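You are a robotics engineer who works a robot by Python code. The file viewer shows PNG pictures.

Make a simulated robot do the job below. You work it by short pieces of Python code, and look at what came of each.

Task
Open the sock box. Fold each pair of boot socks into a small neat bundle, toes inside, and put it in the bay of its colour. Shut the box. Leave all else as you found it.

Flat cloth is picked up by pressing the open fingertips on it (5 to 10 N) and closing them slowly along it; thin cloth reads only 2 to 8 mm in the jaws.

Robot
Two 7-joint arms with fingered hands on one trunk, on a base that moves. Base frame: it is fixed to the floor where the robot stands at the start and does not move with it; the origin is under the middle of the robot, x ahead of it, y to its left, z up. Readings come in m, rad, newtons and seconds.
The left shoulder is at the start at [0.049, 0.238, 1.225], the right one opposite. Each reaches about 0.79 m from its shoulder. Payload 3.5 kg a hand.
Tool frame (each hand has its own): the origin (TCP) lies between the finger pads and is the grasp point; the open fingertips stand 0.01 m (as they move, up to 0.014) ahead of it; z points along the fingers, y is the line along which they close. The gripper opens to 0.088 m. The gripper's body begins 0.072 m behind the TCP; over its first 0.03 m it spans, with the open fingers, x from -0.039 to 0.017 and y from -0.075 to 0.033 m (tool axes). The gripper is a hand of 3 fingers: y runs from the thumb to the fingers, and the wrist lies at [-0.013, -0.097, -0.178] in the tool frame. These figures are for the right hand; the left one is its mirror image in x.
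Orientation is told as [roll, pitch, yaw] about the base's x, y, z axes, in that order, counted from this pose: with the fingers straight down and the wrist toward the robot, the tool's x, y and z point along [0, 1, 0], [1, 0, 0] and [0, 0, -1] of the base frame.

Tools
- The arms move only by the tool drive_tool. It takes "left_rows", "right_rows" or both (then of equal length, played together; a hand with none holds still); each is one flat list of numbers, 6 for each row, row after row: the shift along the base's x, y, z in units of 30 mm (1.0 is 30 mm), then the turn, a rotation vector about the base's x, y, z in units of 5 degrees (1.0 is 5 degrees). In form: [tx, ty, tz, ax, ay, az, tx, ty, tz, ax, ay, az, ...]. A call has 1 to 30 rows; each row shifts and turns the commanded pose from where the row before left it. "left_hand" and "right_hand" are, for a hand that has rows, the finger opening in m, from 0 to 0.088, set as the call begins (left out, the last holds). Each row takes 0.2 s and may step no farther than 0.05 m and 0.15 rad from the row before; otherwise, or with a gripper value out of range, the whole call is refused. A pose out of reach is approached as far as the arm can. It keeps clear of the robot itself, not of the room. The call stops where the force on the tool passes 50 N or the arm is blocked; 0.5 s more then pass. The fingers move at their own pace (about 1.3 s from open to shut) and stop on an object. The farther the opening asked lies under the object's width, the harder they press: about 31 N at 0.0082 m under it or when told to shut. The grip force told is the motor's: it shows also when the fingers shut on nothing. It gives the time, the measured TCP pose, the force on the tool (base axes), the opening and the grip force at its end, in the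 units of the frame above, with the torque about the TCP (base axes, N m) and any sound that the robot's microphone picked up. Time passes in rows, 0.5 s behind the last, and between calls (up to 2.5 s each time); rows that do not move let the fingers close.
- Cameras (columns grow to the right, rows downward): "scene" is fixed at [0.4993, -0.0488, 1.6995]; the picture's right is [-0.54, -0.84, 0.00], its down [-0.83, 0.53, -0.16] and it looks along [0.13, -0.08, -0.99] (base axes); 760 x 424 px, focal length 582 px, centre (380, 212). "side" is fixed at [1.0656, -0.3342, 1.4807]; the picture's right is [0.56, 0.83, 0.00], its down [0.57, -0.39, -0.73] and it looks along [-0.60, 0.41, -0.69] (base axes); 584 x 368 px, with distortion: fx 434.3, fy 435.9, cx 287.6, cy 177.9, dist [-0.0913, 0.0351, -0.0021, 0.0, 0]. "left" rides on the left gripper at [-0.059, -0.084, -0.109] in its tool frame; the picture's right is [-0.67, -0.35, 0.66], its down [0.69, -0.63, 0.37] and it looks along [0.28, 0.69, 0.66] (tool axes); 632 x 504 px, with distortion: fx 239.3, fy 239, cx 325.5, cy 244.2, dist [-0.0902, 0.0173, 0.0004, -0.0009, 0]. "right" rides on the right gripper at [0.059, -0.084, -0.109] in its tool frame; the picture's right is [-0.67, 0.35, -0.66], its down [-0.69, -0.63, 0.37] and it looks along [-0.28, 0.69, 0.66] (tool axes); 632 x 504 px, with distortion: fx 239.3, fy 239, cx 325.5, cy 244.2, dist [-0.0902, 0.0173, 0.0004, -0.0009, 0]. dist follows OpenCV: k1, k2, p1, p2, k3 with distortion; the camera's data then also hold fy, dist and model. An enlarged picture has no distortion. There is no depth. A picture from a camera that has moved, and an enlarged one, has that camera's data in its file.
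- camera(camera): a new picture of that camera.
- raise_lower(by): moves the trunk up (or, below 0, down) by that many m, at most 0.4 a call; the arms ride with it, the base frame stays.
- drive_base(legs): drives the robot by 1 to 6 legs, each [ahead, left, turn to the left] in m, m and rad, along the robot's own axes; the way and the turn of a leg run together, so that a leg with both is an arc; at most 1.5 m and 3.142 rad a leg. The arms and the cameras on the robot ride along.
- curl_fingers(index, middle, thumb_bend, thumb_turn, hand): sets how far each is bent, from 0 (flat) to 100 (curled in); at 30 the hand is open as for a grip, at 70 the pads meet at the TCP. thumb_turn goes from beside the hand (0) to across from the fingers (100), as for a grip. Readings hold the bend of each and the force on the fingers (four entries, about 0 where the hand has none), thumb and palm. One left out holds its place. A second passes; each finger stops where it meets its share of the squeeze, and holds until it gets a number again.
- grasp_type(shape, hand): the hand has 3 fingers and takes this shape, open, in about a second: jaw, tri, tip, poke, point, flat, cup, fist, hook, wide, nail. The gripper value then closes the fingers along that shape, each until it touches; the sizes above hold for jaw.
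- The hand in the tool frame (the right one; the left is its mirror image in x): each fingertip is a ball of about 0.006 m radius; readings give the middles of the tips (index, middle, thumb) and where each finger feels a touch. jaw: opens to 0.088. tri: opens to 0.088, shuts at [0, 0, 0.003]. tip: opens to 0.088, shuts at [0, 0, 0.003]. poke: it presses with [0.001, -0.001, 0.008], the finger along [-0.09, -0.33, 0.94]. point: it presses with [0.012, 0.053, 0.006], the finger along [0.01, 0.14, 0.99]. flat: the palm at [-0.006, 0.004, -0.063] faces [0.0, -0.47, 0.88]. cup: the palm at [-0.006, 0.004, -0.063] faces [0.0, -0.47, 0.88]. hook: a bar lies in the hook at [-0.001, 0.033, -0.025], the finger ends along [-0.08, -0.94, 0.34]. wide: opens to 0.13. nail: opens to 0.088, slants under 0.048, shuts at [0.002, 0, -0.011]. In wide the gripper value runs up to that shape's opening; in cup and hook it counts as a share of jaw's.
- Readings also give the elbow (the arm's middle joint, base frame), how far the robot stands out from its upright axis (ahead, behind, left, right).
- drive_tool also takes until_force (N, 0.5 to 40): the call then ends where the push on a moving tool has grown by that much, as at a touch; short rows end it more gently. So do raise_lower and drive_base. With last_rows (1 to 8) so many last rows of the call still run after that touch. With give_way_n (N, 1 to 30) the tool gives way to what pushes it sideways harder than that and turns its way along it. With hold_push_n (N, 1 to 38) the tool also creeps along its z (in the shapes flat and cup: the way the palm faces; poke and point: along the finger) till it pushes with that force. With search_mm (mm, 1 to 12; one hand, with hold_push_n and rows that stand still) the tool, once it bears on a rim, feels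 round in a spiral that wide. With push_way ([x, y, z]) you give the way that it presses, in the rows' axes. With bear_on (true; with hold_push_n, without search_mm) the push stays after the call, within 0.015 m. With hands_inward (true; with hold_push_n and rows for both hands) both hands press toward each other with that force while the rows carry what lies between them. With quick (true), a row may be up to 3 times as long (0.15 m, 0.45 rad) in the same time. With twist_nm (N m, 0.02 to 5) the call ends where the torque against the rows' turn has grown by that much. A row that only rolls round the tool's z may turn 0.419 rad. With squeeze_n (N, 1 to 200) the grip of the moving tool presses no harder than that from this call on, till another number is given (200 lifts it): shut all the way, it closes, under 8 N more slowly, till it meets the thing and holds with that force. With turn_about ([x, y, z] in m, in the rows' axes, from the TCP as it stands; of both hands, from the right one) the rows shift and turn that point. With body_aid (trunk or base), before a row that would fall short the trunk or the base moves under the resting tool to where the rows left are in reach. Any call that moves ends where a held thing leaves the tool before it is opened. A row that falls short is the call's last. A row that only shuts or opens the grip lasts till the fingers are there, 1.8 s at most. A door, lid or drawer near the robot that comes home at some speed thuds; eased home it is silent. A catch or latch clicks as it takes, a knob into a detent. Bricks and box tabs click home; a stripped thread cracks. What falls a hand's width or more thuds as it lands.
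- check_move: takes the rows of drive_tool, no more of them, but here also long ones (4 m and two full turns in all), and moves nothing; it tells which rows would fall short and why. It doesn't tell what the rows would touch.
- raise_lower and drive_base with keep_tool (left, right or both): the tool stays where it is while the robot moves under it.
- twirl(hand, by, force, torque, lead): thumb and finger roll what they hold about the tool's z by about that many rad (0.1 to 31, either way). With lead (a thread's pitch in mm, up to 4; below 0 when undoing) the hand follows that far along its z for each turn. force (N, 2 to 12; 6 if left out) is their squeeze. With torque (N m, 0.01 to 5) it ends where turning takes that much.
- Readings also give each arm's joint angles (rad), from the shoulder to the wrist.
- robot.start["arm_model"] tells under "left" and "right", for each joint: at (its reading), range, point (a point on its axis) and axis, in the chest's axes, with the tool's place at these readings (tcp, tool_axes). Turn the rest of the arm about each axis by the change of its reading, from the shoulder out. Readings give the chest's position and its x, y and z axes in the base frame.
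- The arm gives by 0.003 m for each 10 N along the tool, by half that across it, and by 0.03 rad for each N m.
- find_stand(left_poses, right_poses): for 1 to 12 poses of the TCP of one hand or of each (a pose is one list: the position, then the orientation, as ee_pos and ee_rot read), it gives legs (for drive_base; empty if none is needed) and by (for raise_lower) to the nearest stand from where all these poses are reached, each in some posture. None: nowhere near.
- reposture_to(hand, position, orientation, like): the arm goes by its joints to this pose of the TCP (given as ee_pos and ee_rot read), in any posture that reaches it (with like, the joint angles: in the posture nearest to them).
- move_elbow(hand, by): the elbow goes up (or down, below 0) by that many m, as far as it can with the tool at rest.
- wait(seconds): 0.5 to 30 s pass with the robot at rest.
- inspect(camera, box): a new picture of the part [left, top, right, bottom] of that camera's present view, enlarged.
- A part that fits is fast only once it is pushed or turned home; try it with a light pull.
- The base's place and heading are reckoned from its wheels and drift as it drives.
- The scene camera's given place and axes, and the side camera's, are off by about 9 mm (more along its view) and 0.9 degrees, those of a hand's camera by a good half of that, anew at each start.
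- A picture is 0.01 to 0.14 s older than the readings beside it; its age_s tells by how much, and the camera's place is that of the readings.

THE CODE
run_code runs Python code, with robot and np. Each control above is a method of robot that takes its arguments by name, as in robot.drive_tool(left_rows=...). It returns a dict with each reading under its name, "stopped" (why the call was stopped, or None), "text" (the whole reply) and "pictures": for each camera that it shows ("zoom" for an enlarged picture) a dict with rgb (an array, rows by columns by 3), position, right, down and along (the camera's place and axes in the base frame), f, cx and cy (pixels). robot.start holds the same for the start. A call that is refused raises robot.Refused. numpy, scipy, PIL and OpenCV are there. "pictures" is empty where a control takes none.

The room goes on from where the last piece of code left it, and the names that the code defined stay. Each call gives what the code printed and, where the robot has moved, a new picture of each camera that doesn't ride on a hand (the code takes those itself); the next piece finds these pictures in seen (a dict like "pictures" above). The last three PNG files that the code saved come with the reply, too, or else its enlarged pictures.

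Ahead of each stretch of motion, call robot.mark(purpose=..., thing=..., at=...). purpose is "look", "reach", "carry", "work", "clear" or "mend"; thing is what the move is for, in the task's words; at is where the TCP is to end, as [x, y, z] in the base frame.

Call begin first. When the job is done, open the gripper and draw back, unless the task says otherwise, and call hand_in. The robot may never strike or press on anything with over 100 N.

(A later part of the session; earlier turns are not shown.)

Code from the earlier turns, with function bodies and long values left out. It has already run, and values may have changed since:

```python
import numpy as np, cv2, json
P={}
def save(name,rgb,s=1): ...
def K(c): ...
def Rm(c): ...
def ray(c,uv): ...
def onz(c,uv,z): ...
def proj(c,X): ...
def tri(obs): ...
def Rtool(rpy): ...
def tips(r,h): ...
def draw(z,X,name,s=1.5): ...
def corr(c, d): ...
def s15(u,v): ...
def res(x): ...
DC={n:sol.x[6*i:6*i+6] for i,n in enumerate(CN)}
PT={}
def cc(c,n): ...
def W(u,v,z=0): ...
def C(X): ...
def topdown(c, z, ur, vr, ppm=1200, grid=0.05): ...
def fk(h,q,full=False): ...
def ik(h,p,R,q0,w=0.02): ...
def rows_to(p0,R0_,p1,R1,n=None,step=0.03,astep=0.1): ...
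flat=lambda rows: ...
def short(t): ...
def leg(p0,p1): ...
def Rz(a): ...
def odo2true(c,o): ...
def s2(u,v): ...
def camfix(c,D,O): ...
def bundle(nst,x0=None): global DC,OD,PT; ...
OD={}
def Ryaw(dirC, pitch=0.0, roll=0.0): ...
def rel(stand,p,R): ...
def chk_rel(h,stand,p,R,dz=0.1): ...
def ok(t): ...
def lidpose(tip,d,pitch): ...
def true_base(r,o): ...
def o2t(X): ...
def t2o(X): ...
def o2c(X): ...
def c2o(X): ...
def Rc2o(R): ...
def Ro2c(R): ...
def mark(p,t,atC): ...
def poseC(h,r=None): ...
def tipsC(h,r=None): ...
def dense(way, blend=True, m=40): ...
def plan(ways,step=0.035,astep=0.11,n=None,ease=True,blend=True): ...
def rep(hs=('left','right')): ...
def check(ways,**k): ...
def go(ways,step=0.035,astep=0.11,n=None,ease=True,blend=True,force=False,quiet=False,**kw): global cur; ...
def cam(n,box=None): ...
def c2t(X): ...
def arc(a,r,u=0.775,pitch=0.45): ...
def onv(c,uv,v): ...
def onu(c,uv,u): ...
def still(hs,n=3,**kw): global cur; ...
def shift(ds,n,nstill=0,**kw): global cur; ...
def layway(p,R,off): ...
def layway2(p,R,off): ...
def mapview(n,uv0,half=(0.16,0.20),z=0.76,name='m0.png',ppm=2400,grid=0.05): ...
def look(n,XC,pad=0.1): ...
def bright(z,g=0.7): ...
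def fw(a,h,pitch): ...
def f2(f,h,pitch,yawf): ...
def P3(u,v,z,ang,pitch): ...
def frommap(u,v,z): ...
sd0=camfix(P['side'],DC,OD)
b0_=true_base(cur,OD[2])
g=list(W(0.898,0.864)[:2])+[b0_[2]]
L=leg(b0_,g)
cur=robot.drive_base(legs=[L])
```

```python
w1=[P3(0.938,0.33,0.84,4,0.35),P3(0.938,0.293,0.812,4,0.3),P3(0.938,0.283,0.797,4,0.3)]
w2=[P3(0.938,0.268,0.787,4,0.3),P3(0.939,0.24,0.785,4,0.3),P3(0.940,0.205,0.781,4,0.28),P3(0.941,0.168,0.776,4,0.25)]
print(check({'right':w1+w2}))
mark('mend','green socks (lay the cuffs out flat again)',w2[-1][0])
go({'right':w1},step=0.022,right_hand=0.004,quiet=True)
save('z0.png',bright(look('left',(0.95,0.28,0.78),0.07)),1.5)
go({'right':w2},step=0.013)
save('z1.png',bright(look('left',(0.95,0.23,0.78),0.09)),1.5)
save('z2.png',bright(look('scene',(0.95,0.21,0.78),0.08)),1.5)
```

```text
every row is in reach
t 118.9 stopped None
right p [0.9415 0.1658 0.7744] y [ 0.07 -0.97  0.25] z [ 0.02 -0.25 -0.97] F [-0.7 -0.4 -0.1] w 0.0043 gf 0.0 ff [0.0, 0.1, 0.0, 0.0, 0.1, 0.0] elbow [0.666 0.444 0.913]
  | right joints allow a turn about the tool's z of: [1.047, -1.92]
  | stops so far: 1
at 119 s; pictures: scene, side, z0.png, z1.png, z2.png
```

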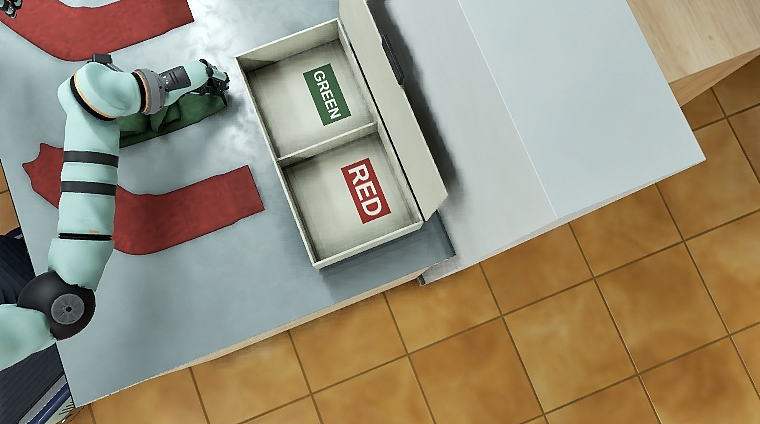

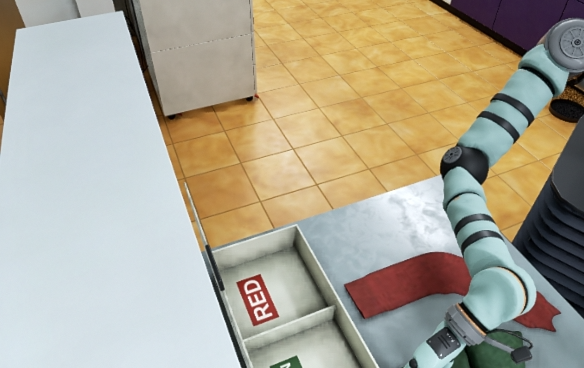

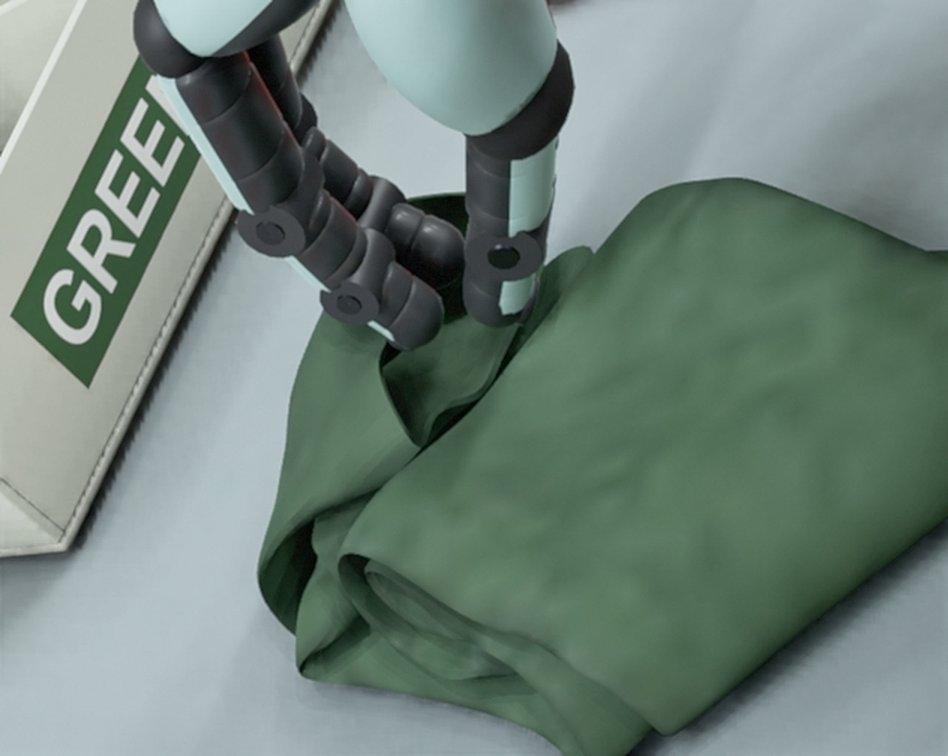

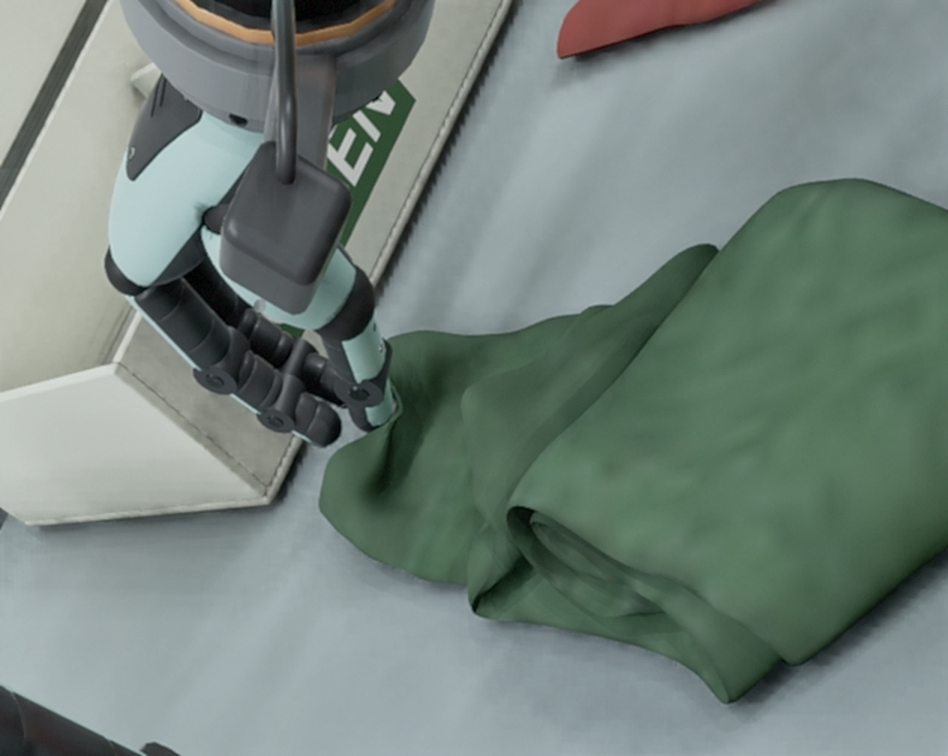

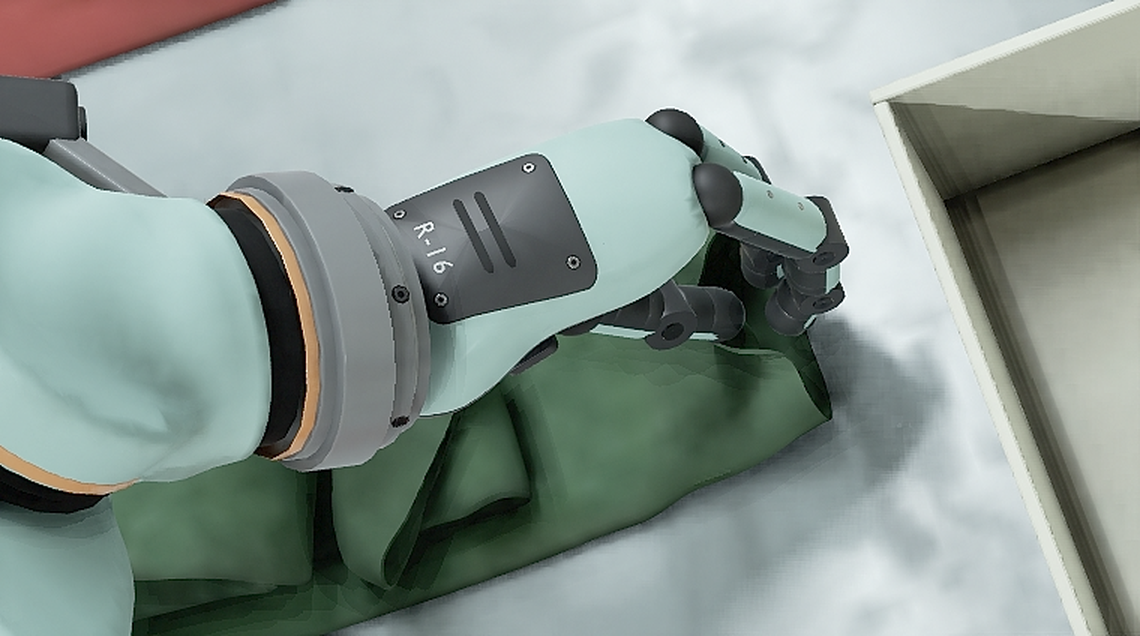

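```python
mark('reach','green socks (heel end of the roll)',(0.962,0.37,0.83))
go({'right':[P3(0.941,0.156,0.782,4,0.22),P3(0.942,0.160,0.81,4,0.2),P3(0.947,0.24,0.845,4,0.22),P3(0.955,0.375,0.84,4,0.27)]},step=0.028,right_hand=0.045)
mapview('scene',(0.95,0.275),(0.09,0.14),0.775,ppm=3200)
save('z1.png',bright(look('left',(0.955,0.27,0.775),0.09)),1.5)
save('z2.png',bright(look('right',(0.955,0.27,0.775),0.09)),1.5)
```

```text
t 121.6 stopped None
right p [0.955  0.3768 0.8415] y [ 0.08 -0.96  0.27] z [ 0.02 -0.27 -0.96] F [-0.  -0.4  0.5] w 0.0434 gf 0.0 ff [0.0, 0.0, 0.1, 0.0, 0.0, 0.1] elbow [0.689 0.542 0.835]
  | right joints allow a turn about the tool's z of: [0.524, -5.934]
  | stops so far: 1
at 122 s; pictures: scene, side, m0.png, z1.png, z2.png
```

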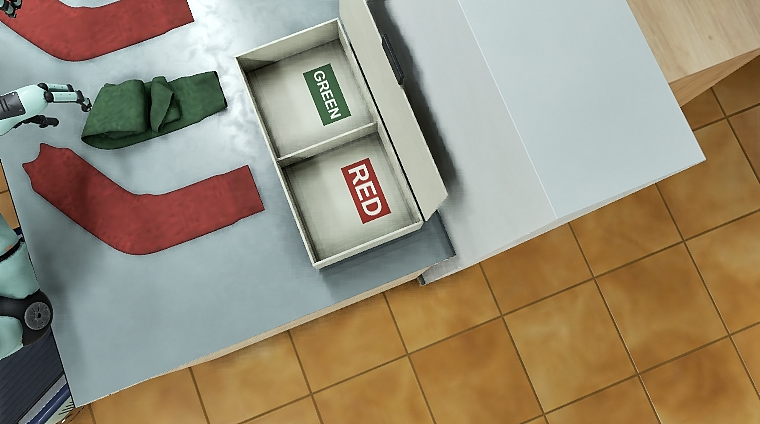

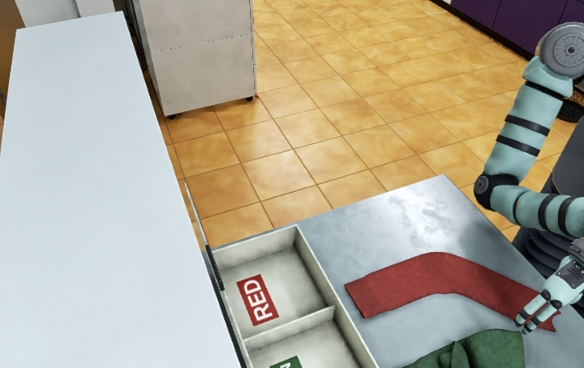

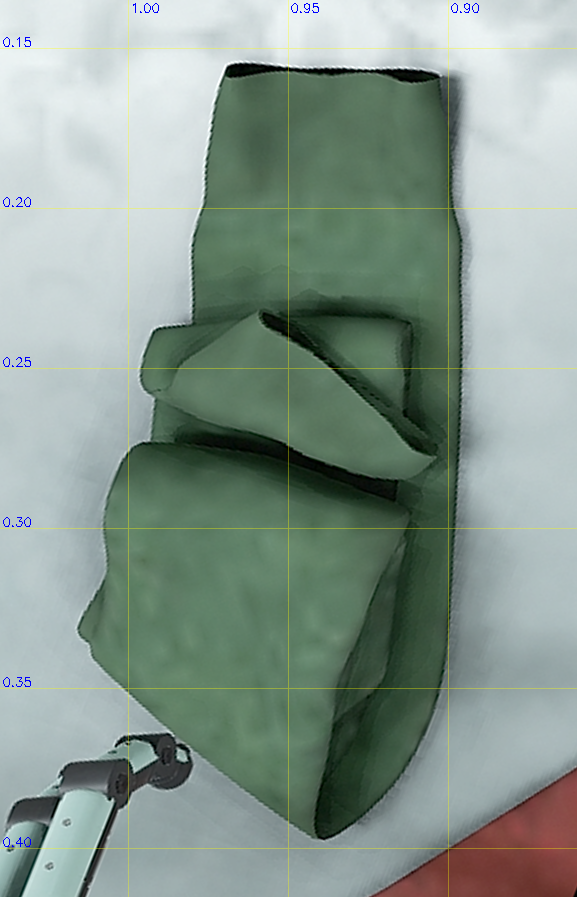

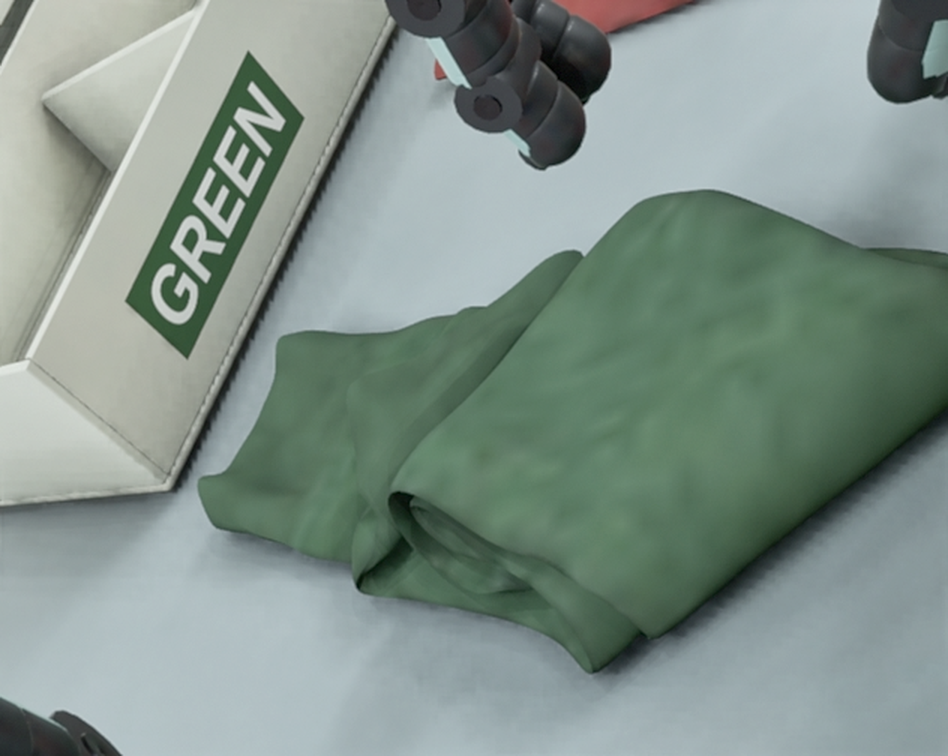

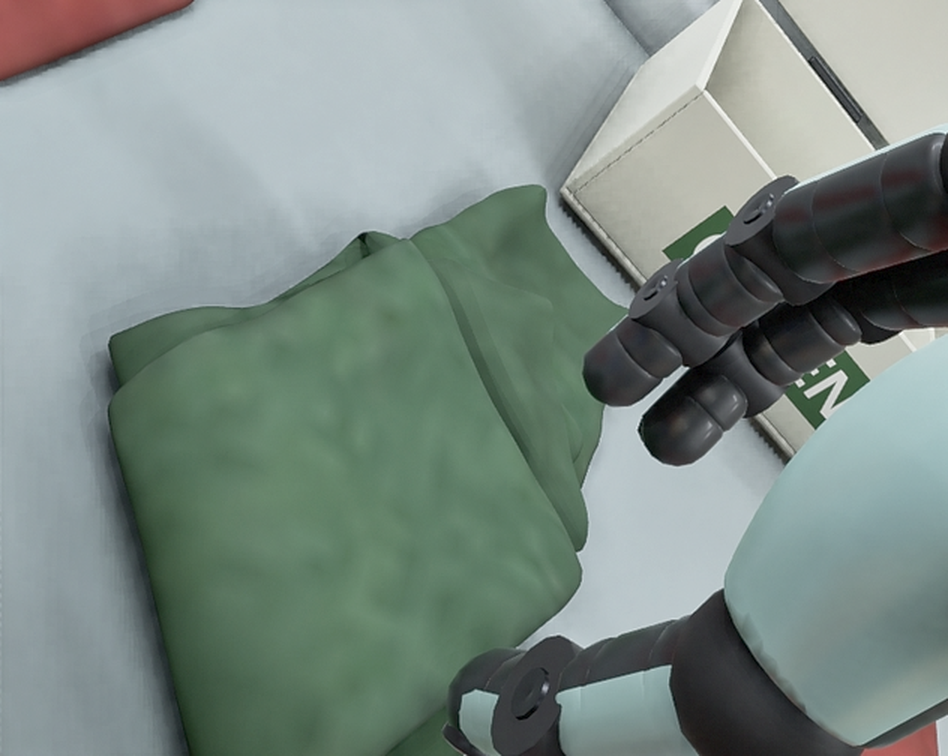

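```python
w1=[P3(0.943,0.31,0.83,4,0.25),P3(0.936,0.272,0.803,4,0.22),P3(0.935,0.266,0.785,4,0.2)]
w2=[P3(0.936,0.255,0.780,4,0.2),P3(0.938,0.232,0.778,4,0.2),P3(0.940,0.205,0.774,4,0.2),P3(0.941,0.180,0.772,4,0.2)]
print(check({'right':w1+w2}))
mark('mend','green socks (draw the inner cuff out flat)',w2[-1][0])
go({'right':w1},step=0.022,right_hand=0.004,quiet=True)
go({'right':w2},step=0.012)
save('z1.png',bright(look('left',(0.95,0.23,0.78),0.08)),1.5)
save('z2.png',bright(look('scene',(0.95,0.21,0.78),0.07)),1.5)
save('z0.png',bright(look('right',(0.95,0.20,0.77),0.07)),1.5)
```

```text
every row is in reach
t 125.9 stopped None
right p [0.9398 0.1802 0.7723] y [ 0.07 -0.98  0.2 ] z [ 0.01 -0.2  -0.98] F [1.  0.3 0.2] w 0.0041 gf 0.2 ff [0.1, 0.0, 0.0, 0.1, 0.0, 0.1] elbow [0.661 0.444 0.914]
  | right joints allow a turn about the tool's z of: [1.047, -1.92]
  | stops so far: 1
at 126 s; pictures: scene, side, z1.png, z2.png, z0.png
```

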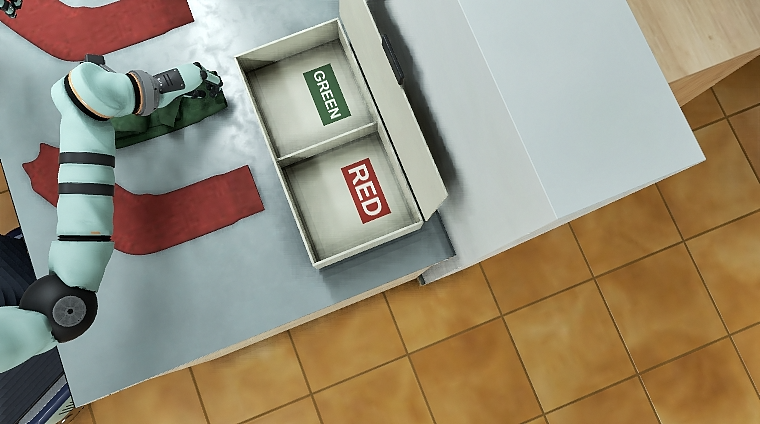

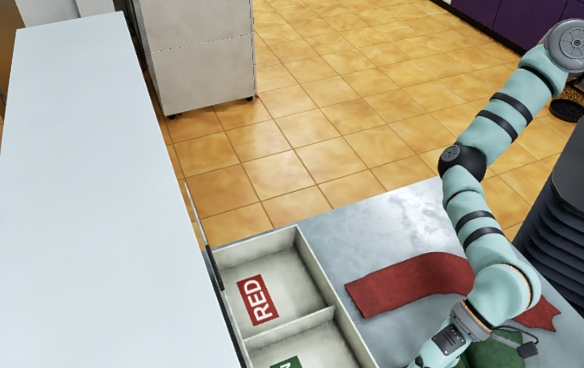

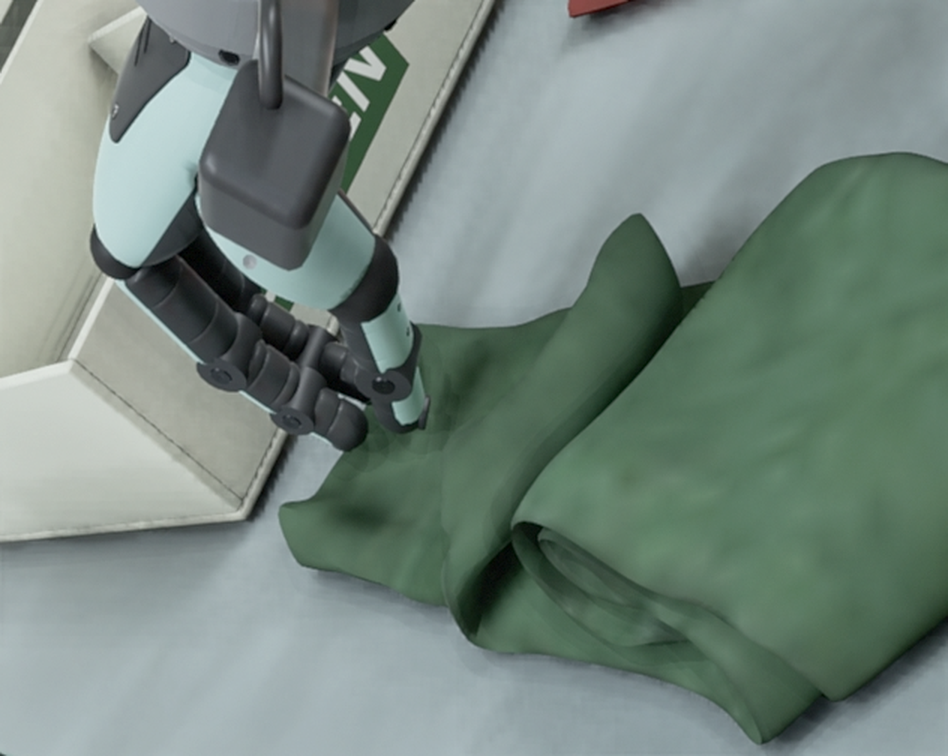

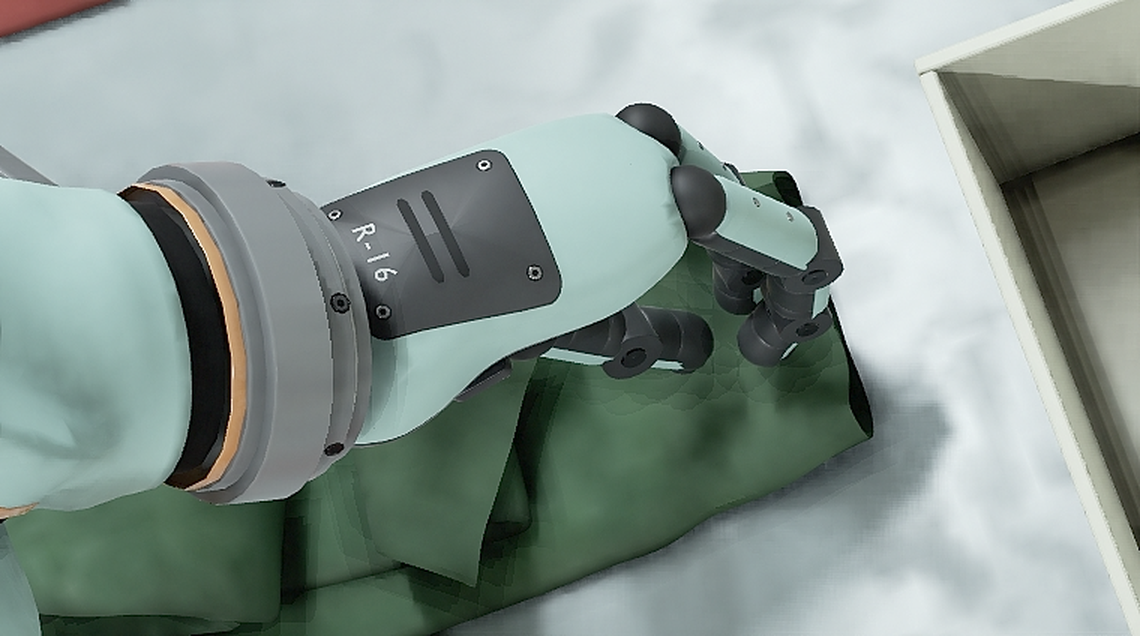

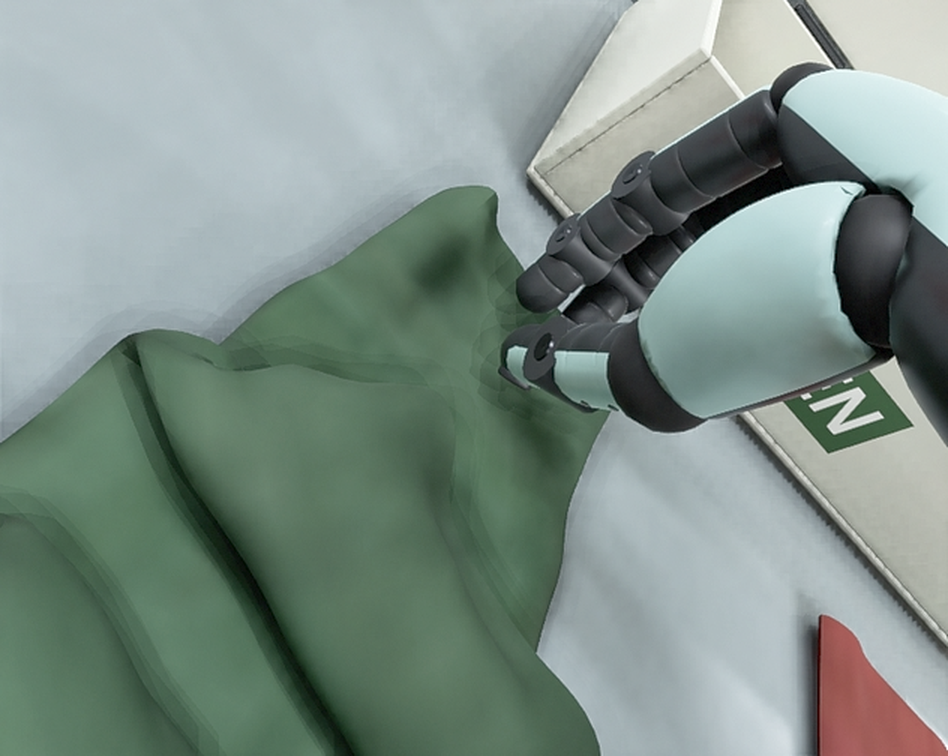

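```python
mark('mend','green socks (inner cuff)',(0.935,0.215,0.80))
go({'right':[P3(0.940,0.181,0.795,4,0.15),P3(0.936,0.205,0.812,4,0.05)]},step=0.02,right_hand=0.035)
zl=look('left',(0.95,0.23,0.775),0.06); zr=look('right',(0.945,0.23,0.775),0.06); zs=look('scene',(0.945,0.23,0.775),0.06)
save('z1.png',bright(zl),1.5);save('z0.png',bright(zr),1.5);save('z2.png',bright(zs),1.5)
```

```text
t 127.2 stopped None
right p [0.9358 0.2061 0.8116] y [ 0.07 -1.    0.05] z [ 0.   -0.05 -1.  ] F [-0.1 -0.8  0. ] w 0.0345 gf 0.0 ff [0.1, 0.0, 0.1, 0.0, 0.0, 0.0] elbow [0.669 0.442 0.915]
  | right joints allow a turn about the tool's z of: [1.222, -1.92]
  | stops so far: 1
at 127 s; pictures: scene, side, z1.png, z0.png, z2.png
```

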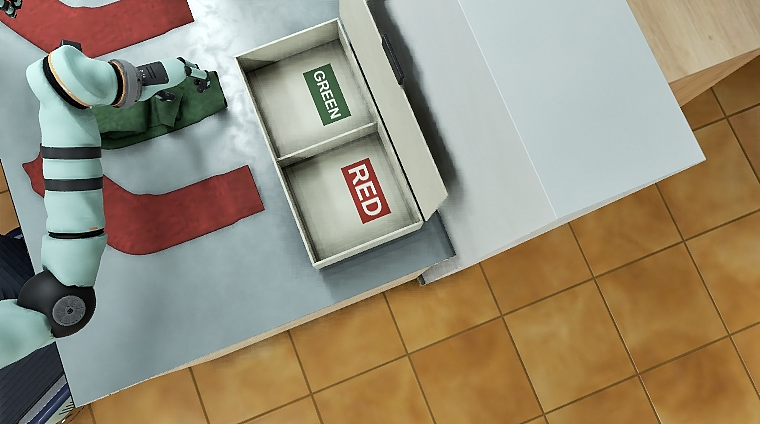

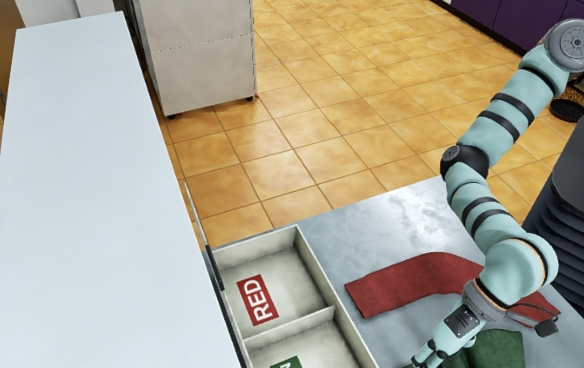

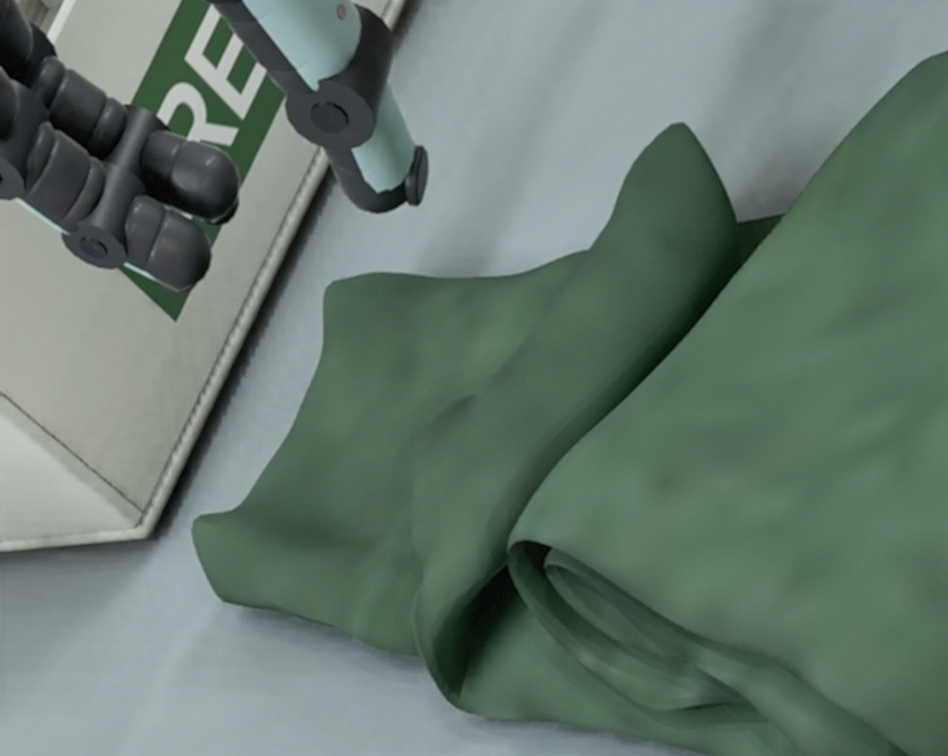

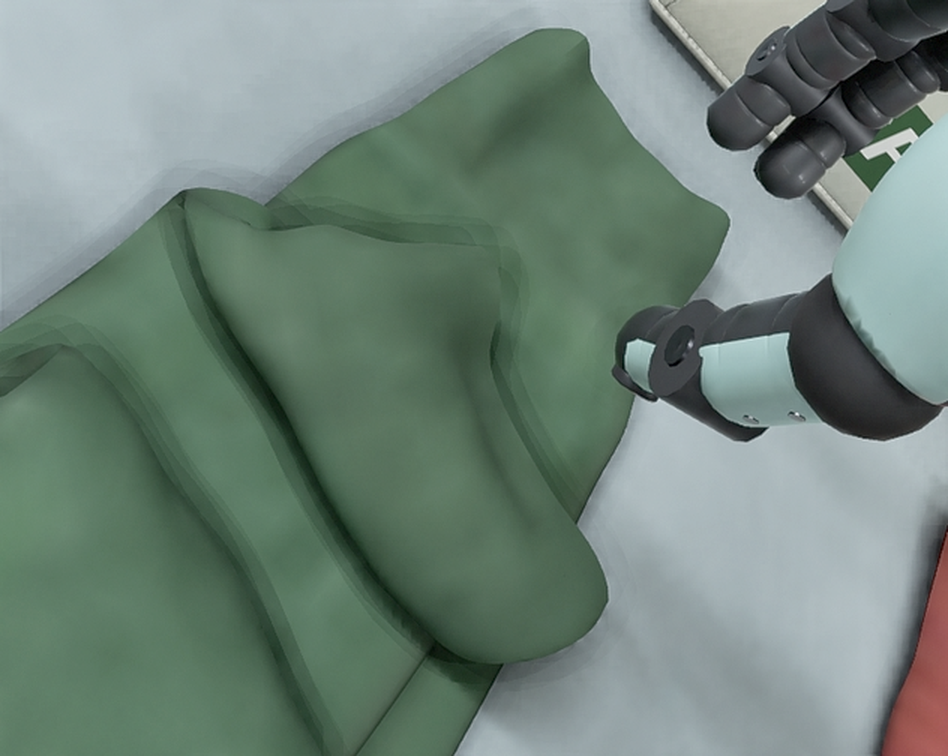

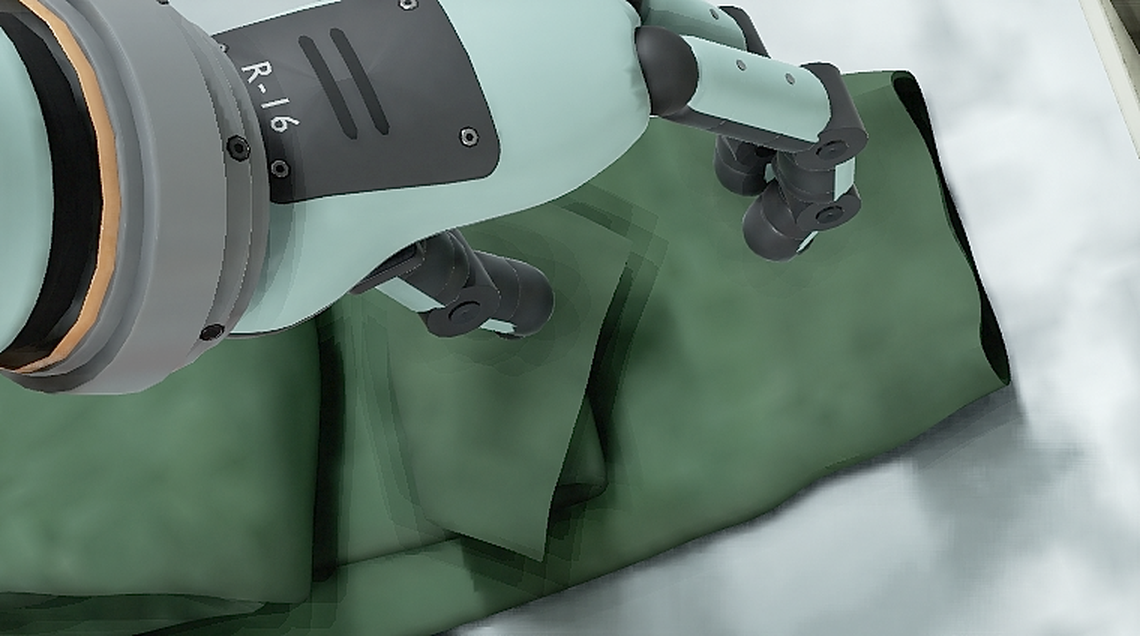

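```python
for o in [[(zs,s15(632,240)),(zr,s15(497,250))],[(zs,s15(542,560)),(zl,s15(682,123))],[(zs,s15(1008,384)),(zr,s15(728,215))],[(zs,s15(897,72)),(zr,s15(580,35))],[(zs,s15(605,490)),(zr,s15(578,522))]]:
    X,e=tri(o); print(C(X),e)
for z in [0.765,0.775,0.785]: print(C(onz(zs,s15(597,345),z)),C(onz(zr,s15(493,360),z)))
```

```text
[0.956  0.2149 0.7753] [array([ 0.2, -0.7]), array([0. , 0.8])]
[0.9023 0.2514 0.7746] [array([-0.6,  1.3]), array([-1.4,  1. ])]
[0.9099 0.1579 0.7638] [array([ 3.1, -9.9]), array([0.6, 8.2])]
[0.9701 0.158  0.7719] [array([-0.2,  2.5]), array([-0.3, -2.1])]
[0.9133 0.2376 0.7687] [array([-1.8,  2.5]), array([ 0.2, -3.6])]
[0.9434 0.2298 0.765 ] [0.9416 0.225  0.765 ]
[0.9387 0.2279 0.775 ] [0.945  0.2304 0.775 ]
[0.934 0.226 0.785] [0.9485 0.2358 0.785 ]
at 127 s; pictures: none, as the robot has not moved
```

```python
w1=[P3(0.947,0.217,0.79,8,-0.28),P3(0.948,0.221,0.7765,8,-0.35)]
w2=[P3(0.946,0.215,0.782,8,-0.28),P3(0.944,0.195,0.779,6,-0.18),P3(0.943,0.180,0.773,4,-0.1)]
print(check({'right':w1+w2}))
mark('mend','green socks (pull the inner cuff straight)',w2[-1][0])
go({'right':w1},step=0.015,astep=0.1,right_hand=0.03,quiet=True); print(tipsC('right'))
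shift({'right':(-0.001,0.008,0)},3,2,right_hand=0,squeeze_n=12); print(tipsC('right'))
save('z0.png',bright(look('right',poseC('right')[0],0.06)),1.5)
go({'right':w2},step=0.012,astep=0.07)
save('z1.png',bright(look('left',(0.95,0.22,0.775),0.07)),1.5)
save('z2.png',bright(look('right',(0.945,0.21,0.77),0.07)),1.5)
```

```text
every row is in reach
[[0.9551 0.2028 0.7666]
 [0.9415 0.2011 0.7664]
 [0.9453 0.2408 0.7813]]
t 130.3 stopped None
right p [0.9476 0.2277 0.7763] y [ 0.13 -0.93 -0.34] z [-0.04  0.34 -0.94] F [-0.1 -0.7 -0.2] w 0.0032 gf 0.0 ff [0.0, 0.1, 0.0, 0.0, 0.0, 0.0] elbow [0.708 0.438 0.941]
  | right joints allow a turn about the tool's z of: [0.698, -1.222]
  | stops so far: 1
[[0.9519 0.2251 0.7703]
 [0.9385 0.225  0.7712]
 [0.946  0.2385 0.7778]]
t 132.8 stopped None
right p [0.943 0.18  0.773] y [ 0.07 -0.99 -0.1 ] z [-0.01  0.1  -1.  ] F [0.4 0.9 0.2] w 0.0 gf 11.9 ff [0.1, 0.1, 0.0, 0.0, 0.1, 0.0] elbow [0.694 0.432 0.938]
  | right joints allow a turn about the tool's z of: [0.698, -1.396]
  | stops so far: 1
at 133 s; pictures: scene, side, z0.png, z1.png, z2.png
```

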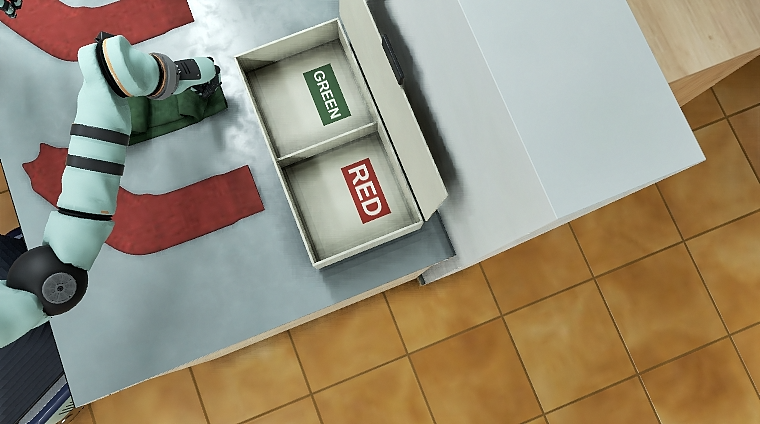

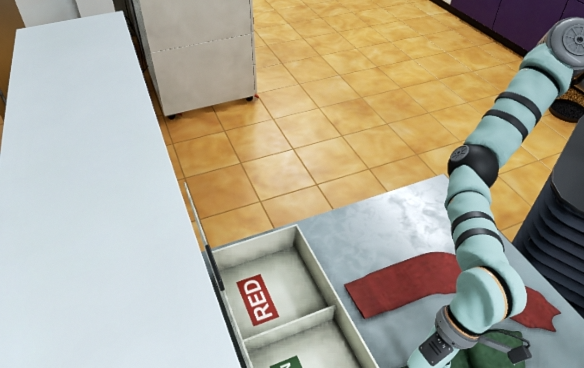

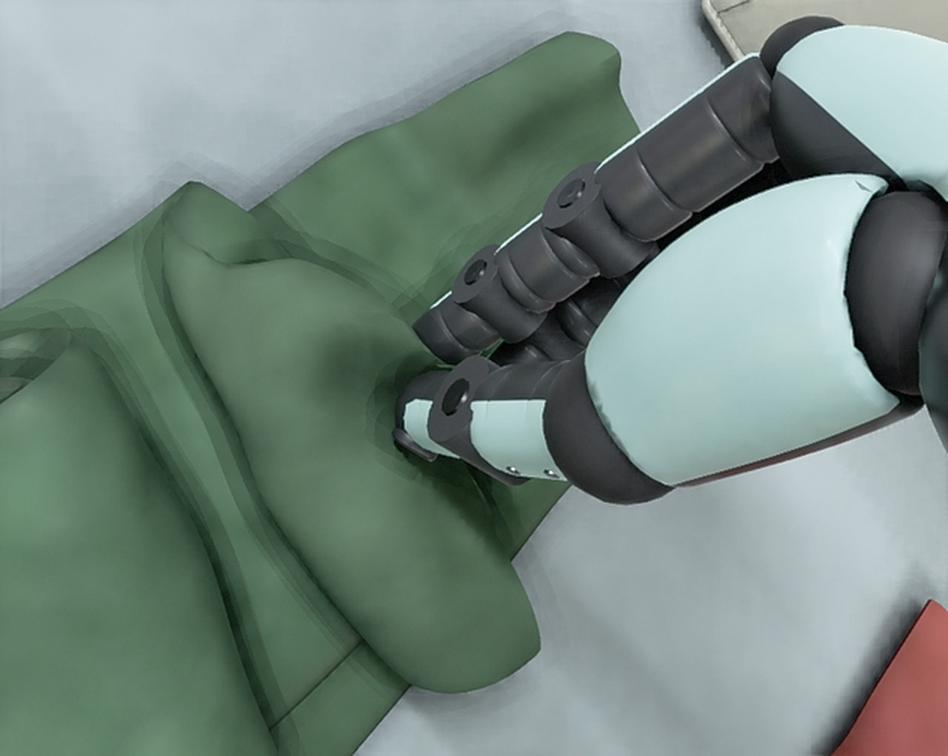

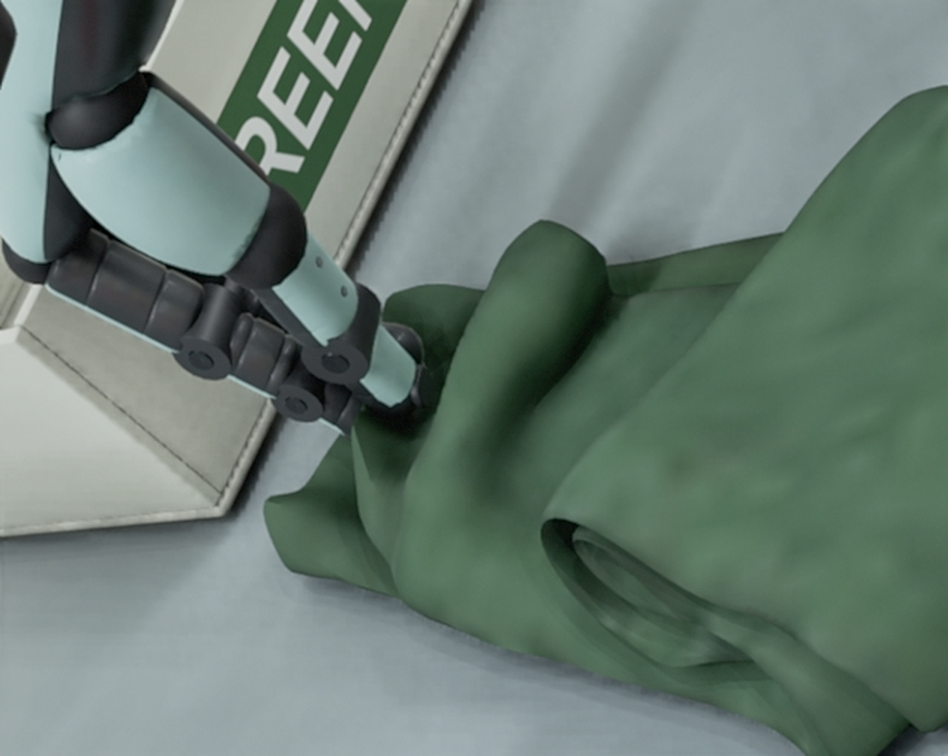

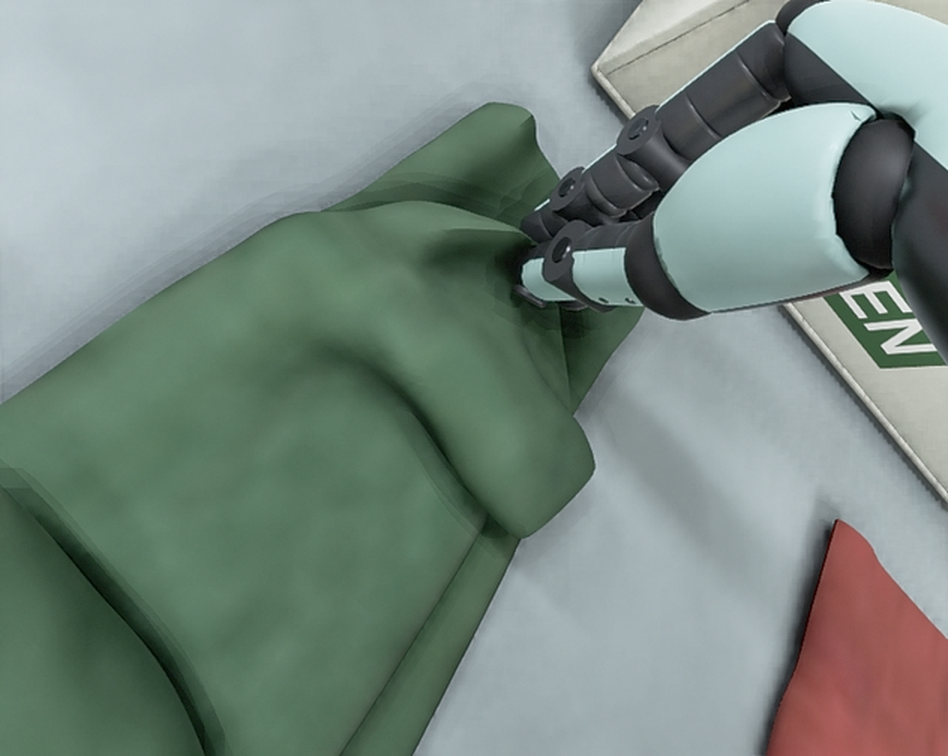

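```python
go({'right':[P3(0.954,0.160,0.775,4,0.2)]},step=0.01,astep=0.08,quiet=True)
save('z0.png',bright(look('left',(0.95,0.22,0.775),0.07)),1.5)
go({'right':[P3(0.954,0.159,0.778,4,0.2)]},n=2,ease=False,right_hand=0.014,quiet=True)
mark('reach','green socks (heel end of the roll)',(0.96,0.37,0.83))
go({'right':[P3(0.954,0.160,0.81,4,0.2),P3(0.955,0.24,0.845,4,0.22),P3(0.955,0.375,0.835,4,0.27)]},step=0.028,right_hand=0.02)
mapview('scene',(0.95,0.275),(0.09,0.14),0.775,ppm=3200)
save('z1.png',bright(look('left',(0.955,0.27,0.775),0.09)),1.5)
```

```text
t 137.9 stopped None
right p [0.9576 0.3754 0.8352] y [ 0.07 -0.96  0.27] z [ 0.02 -0.27 -0.96] F [ 0.7 -0.1  0.5] w 0.0193 gf 0.0 ff [0.0, 0.0, 0.1, 0.1, 0.0, 0.0] elbow [0.686 0.538 0.836]
  | right joints allow a turn about the tool's z of: [0.524, -5.934]
  | stops so far: 1
at 138 s; pictures: scene, side, z0.png, m0.png, z1.png
```

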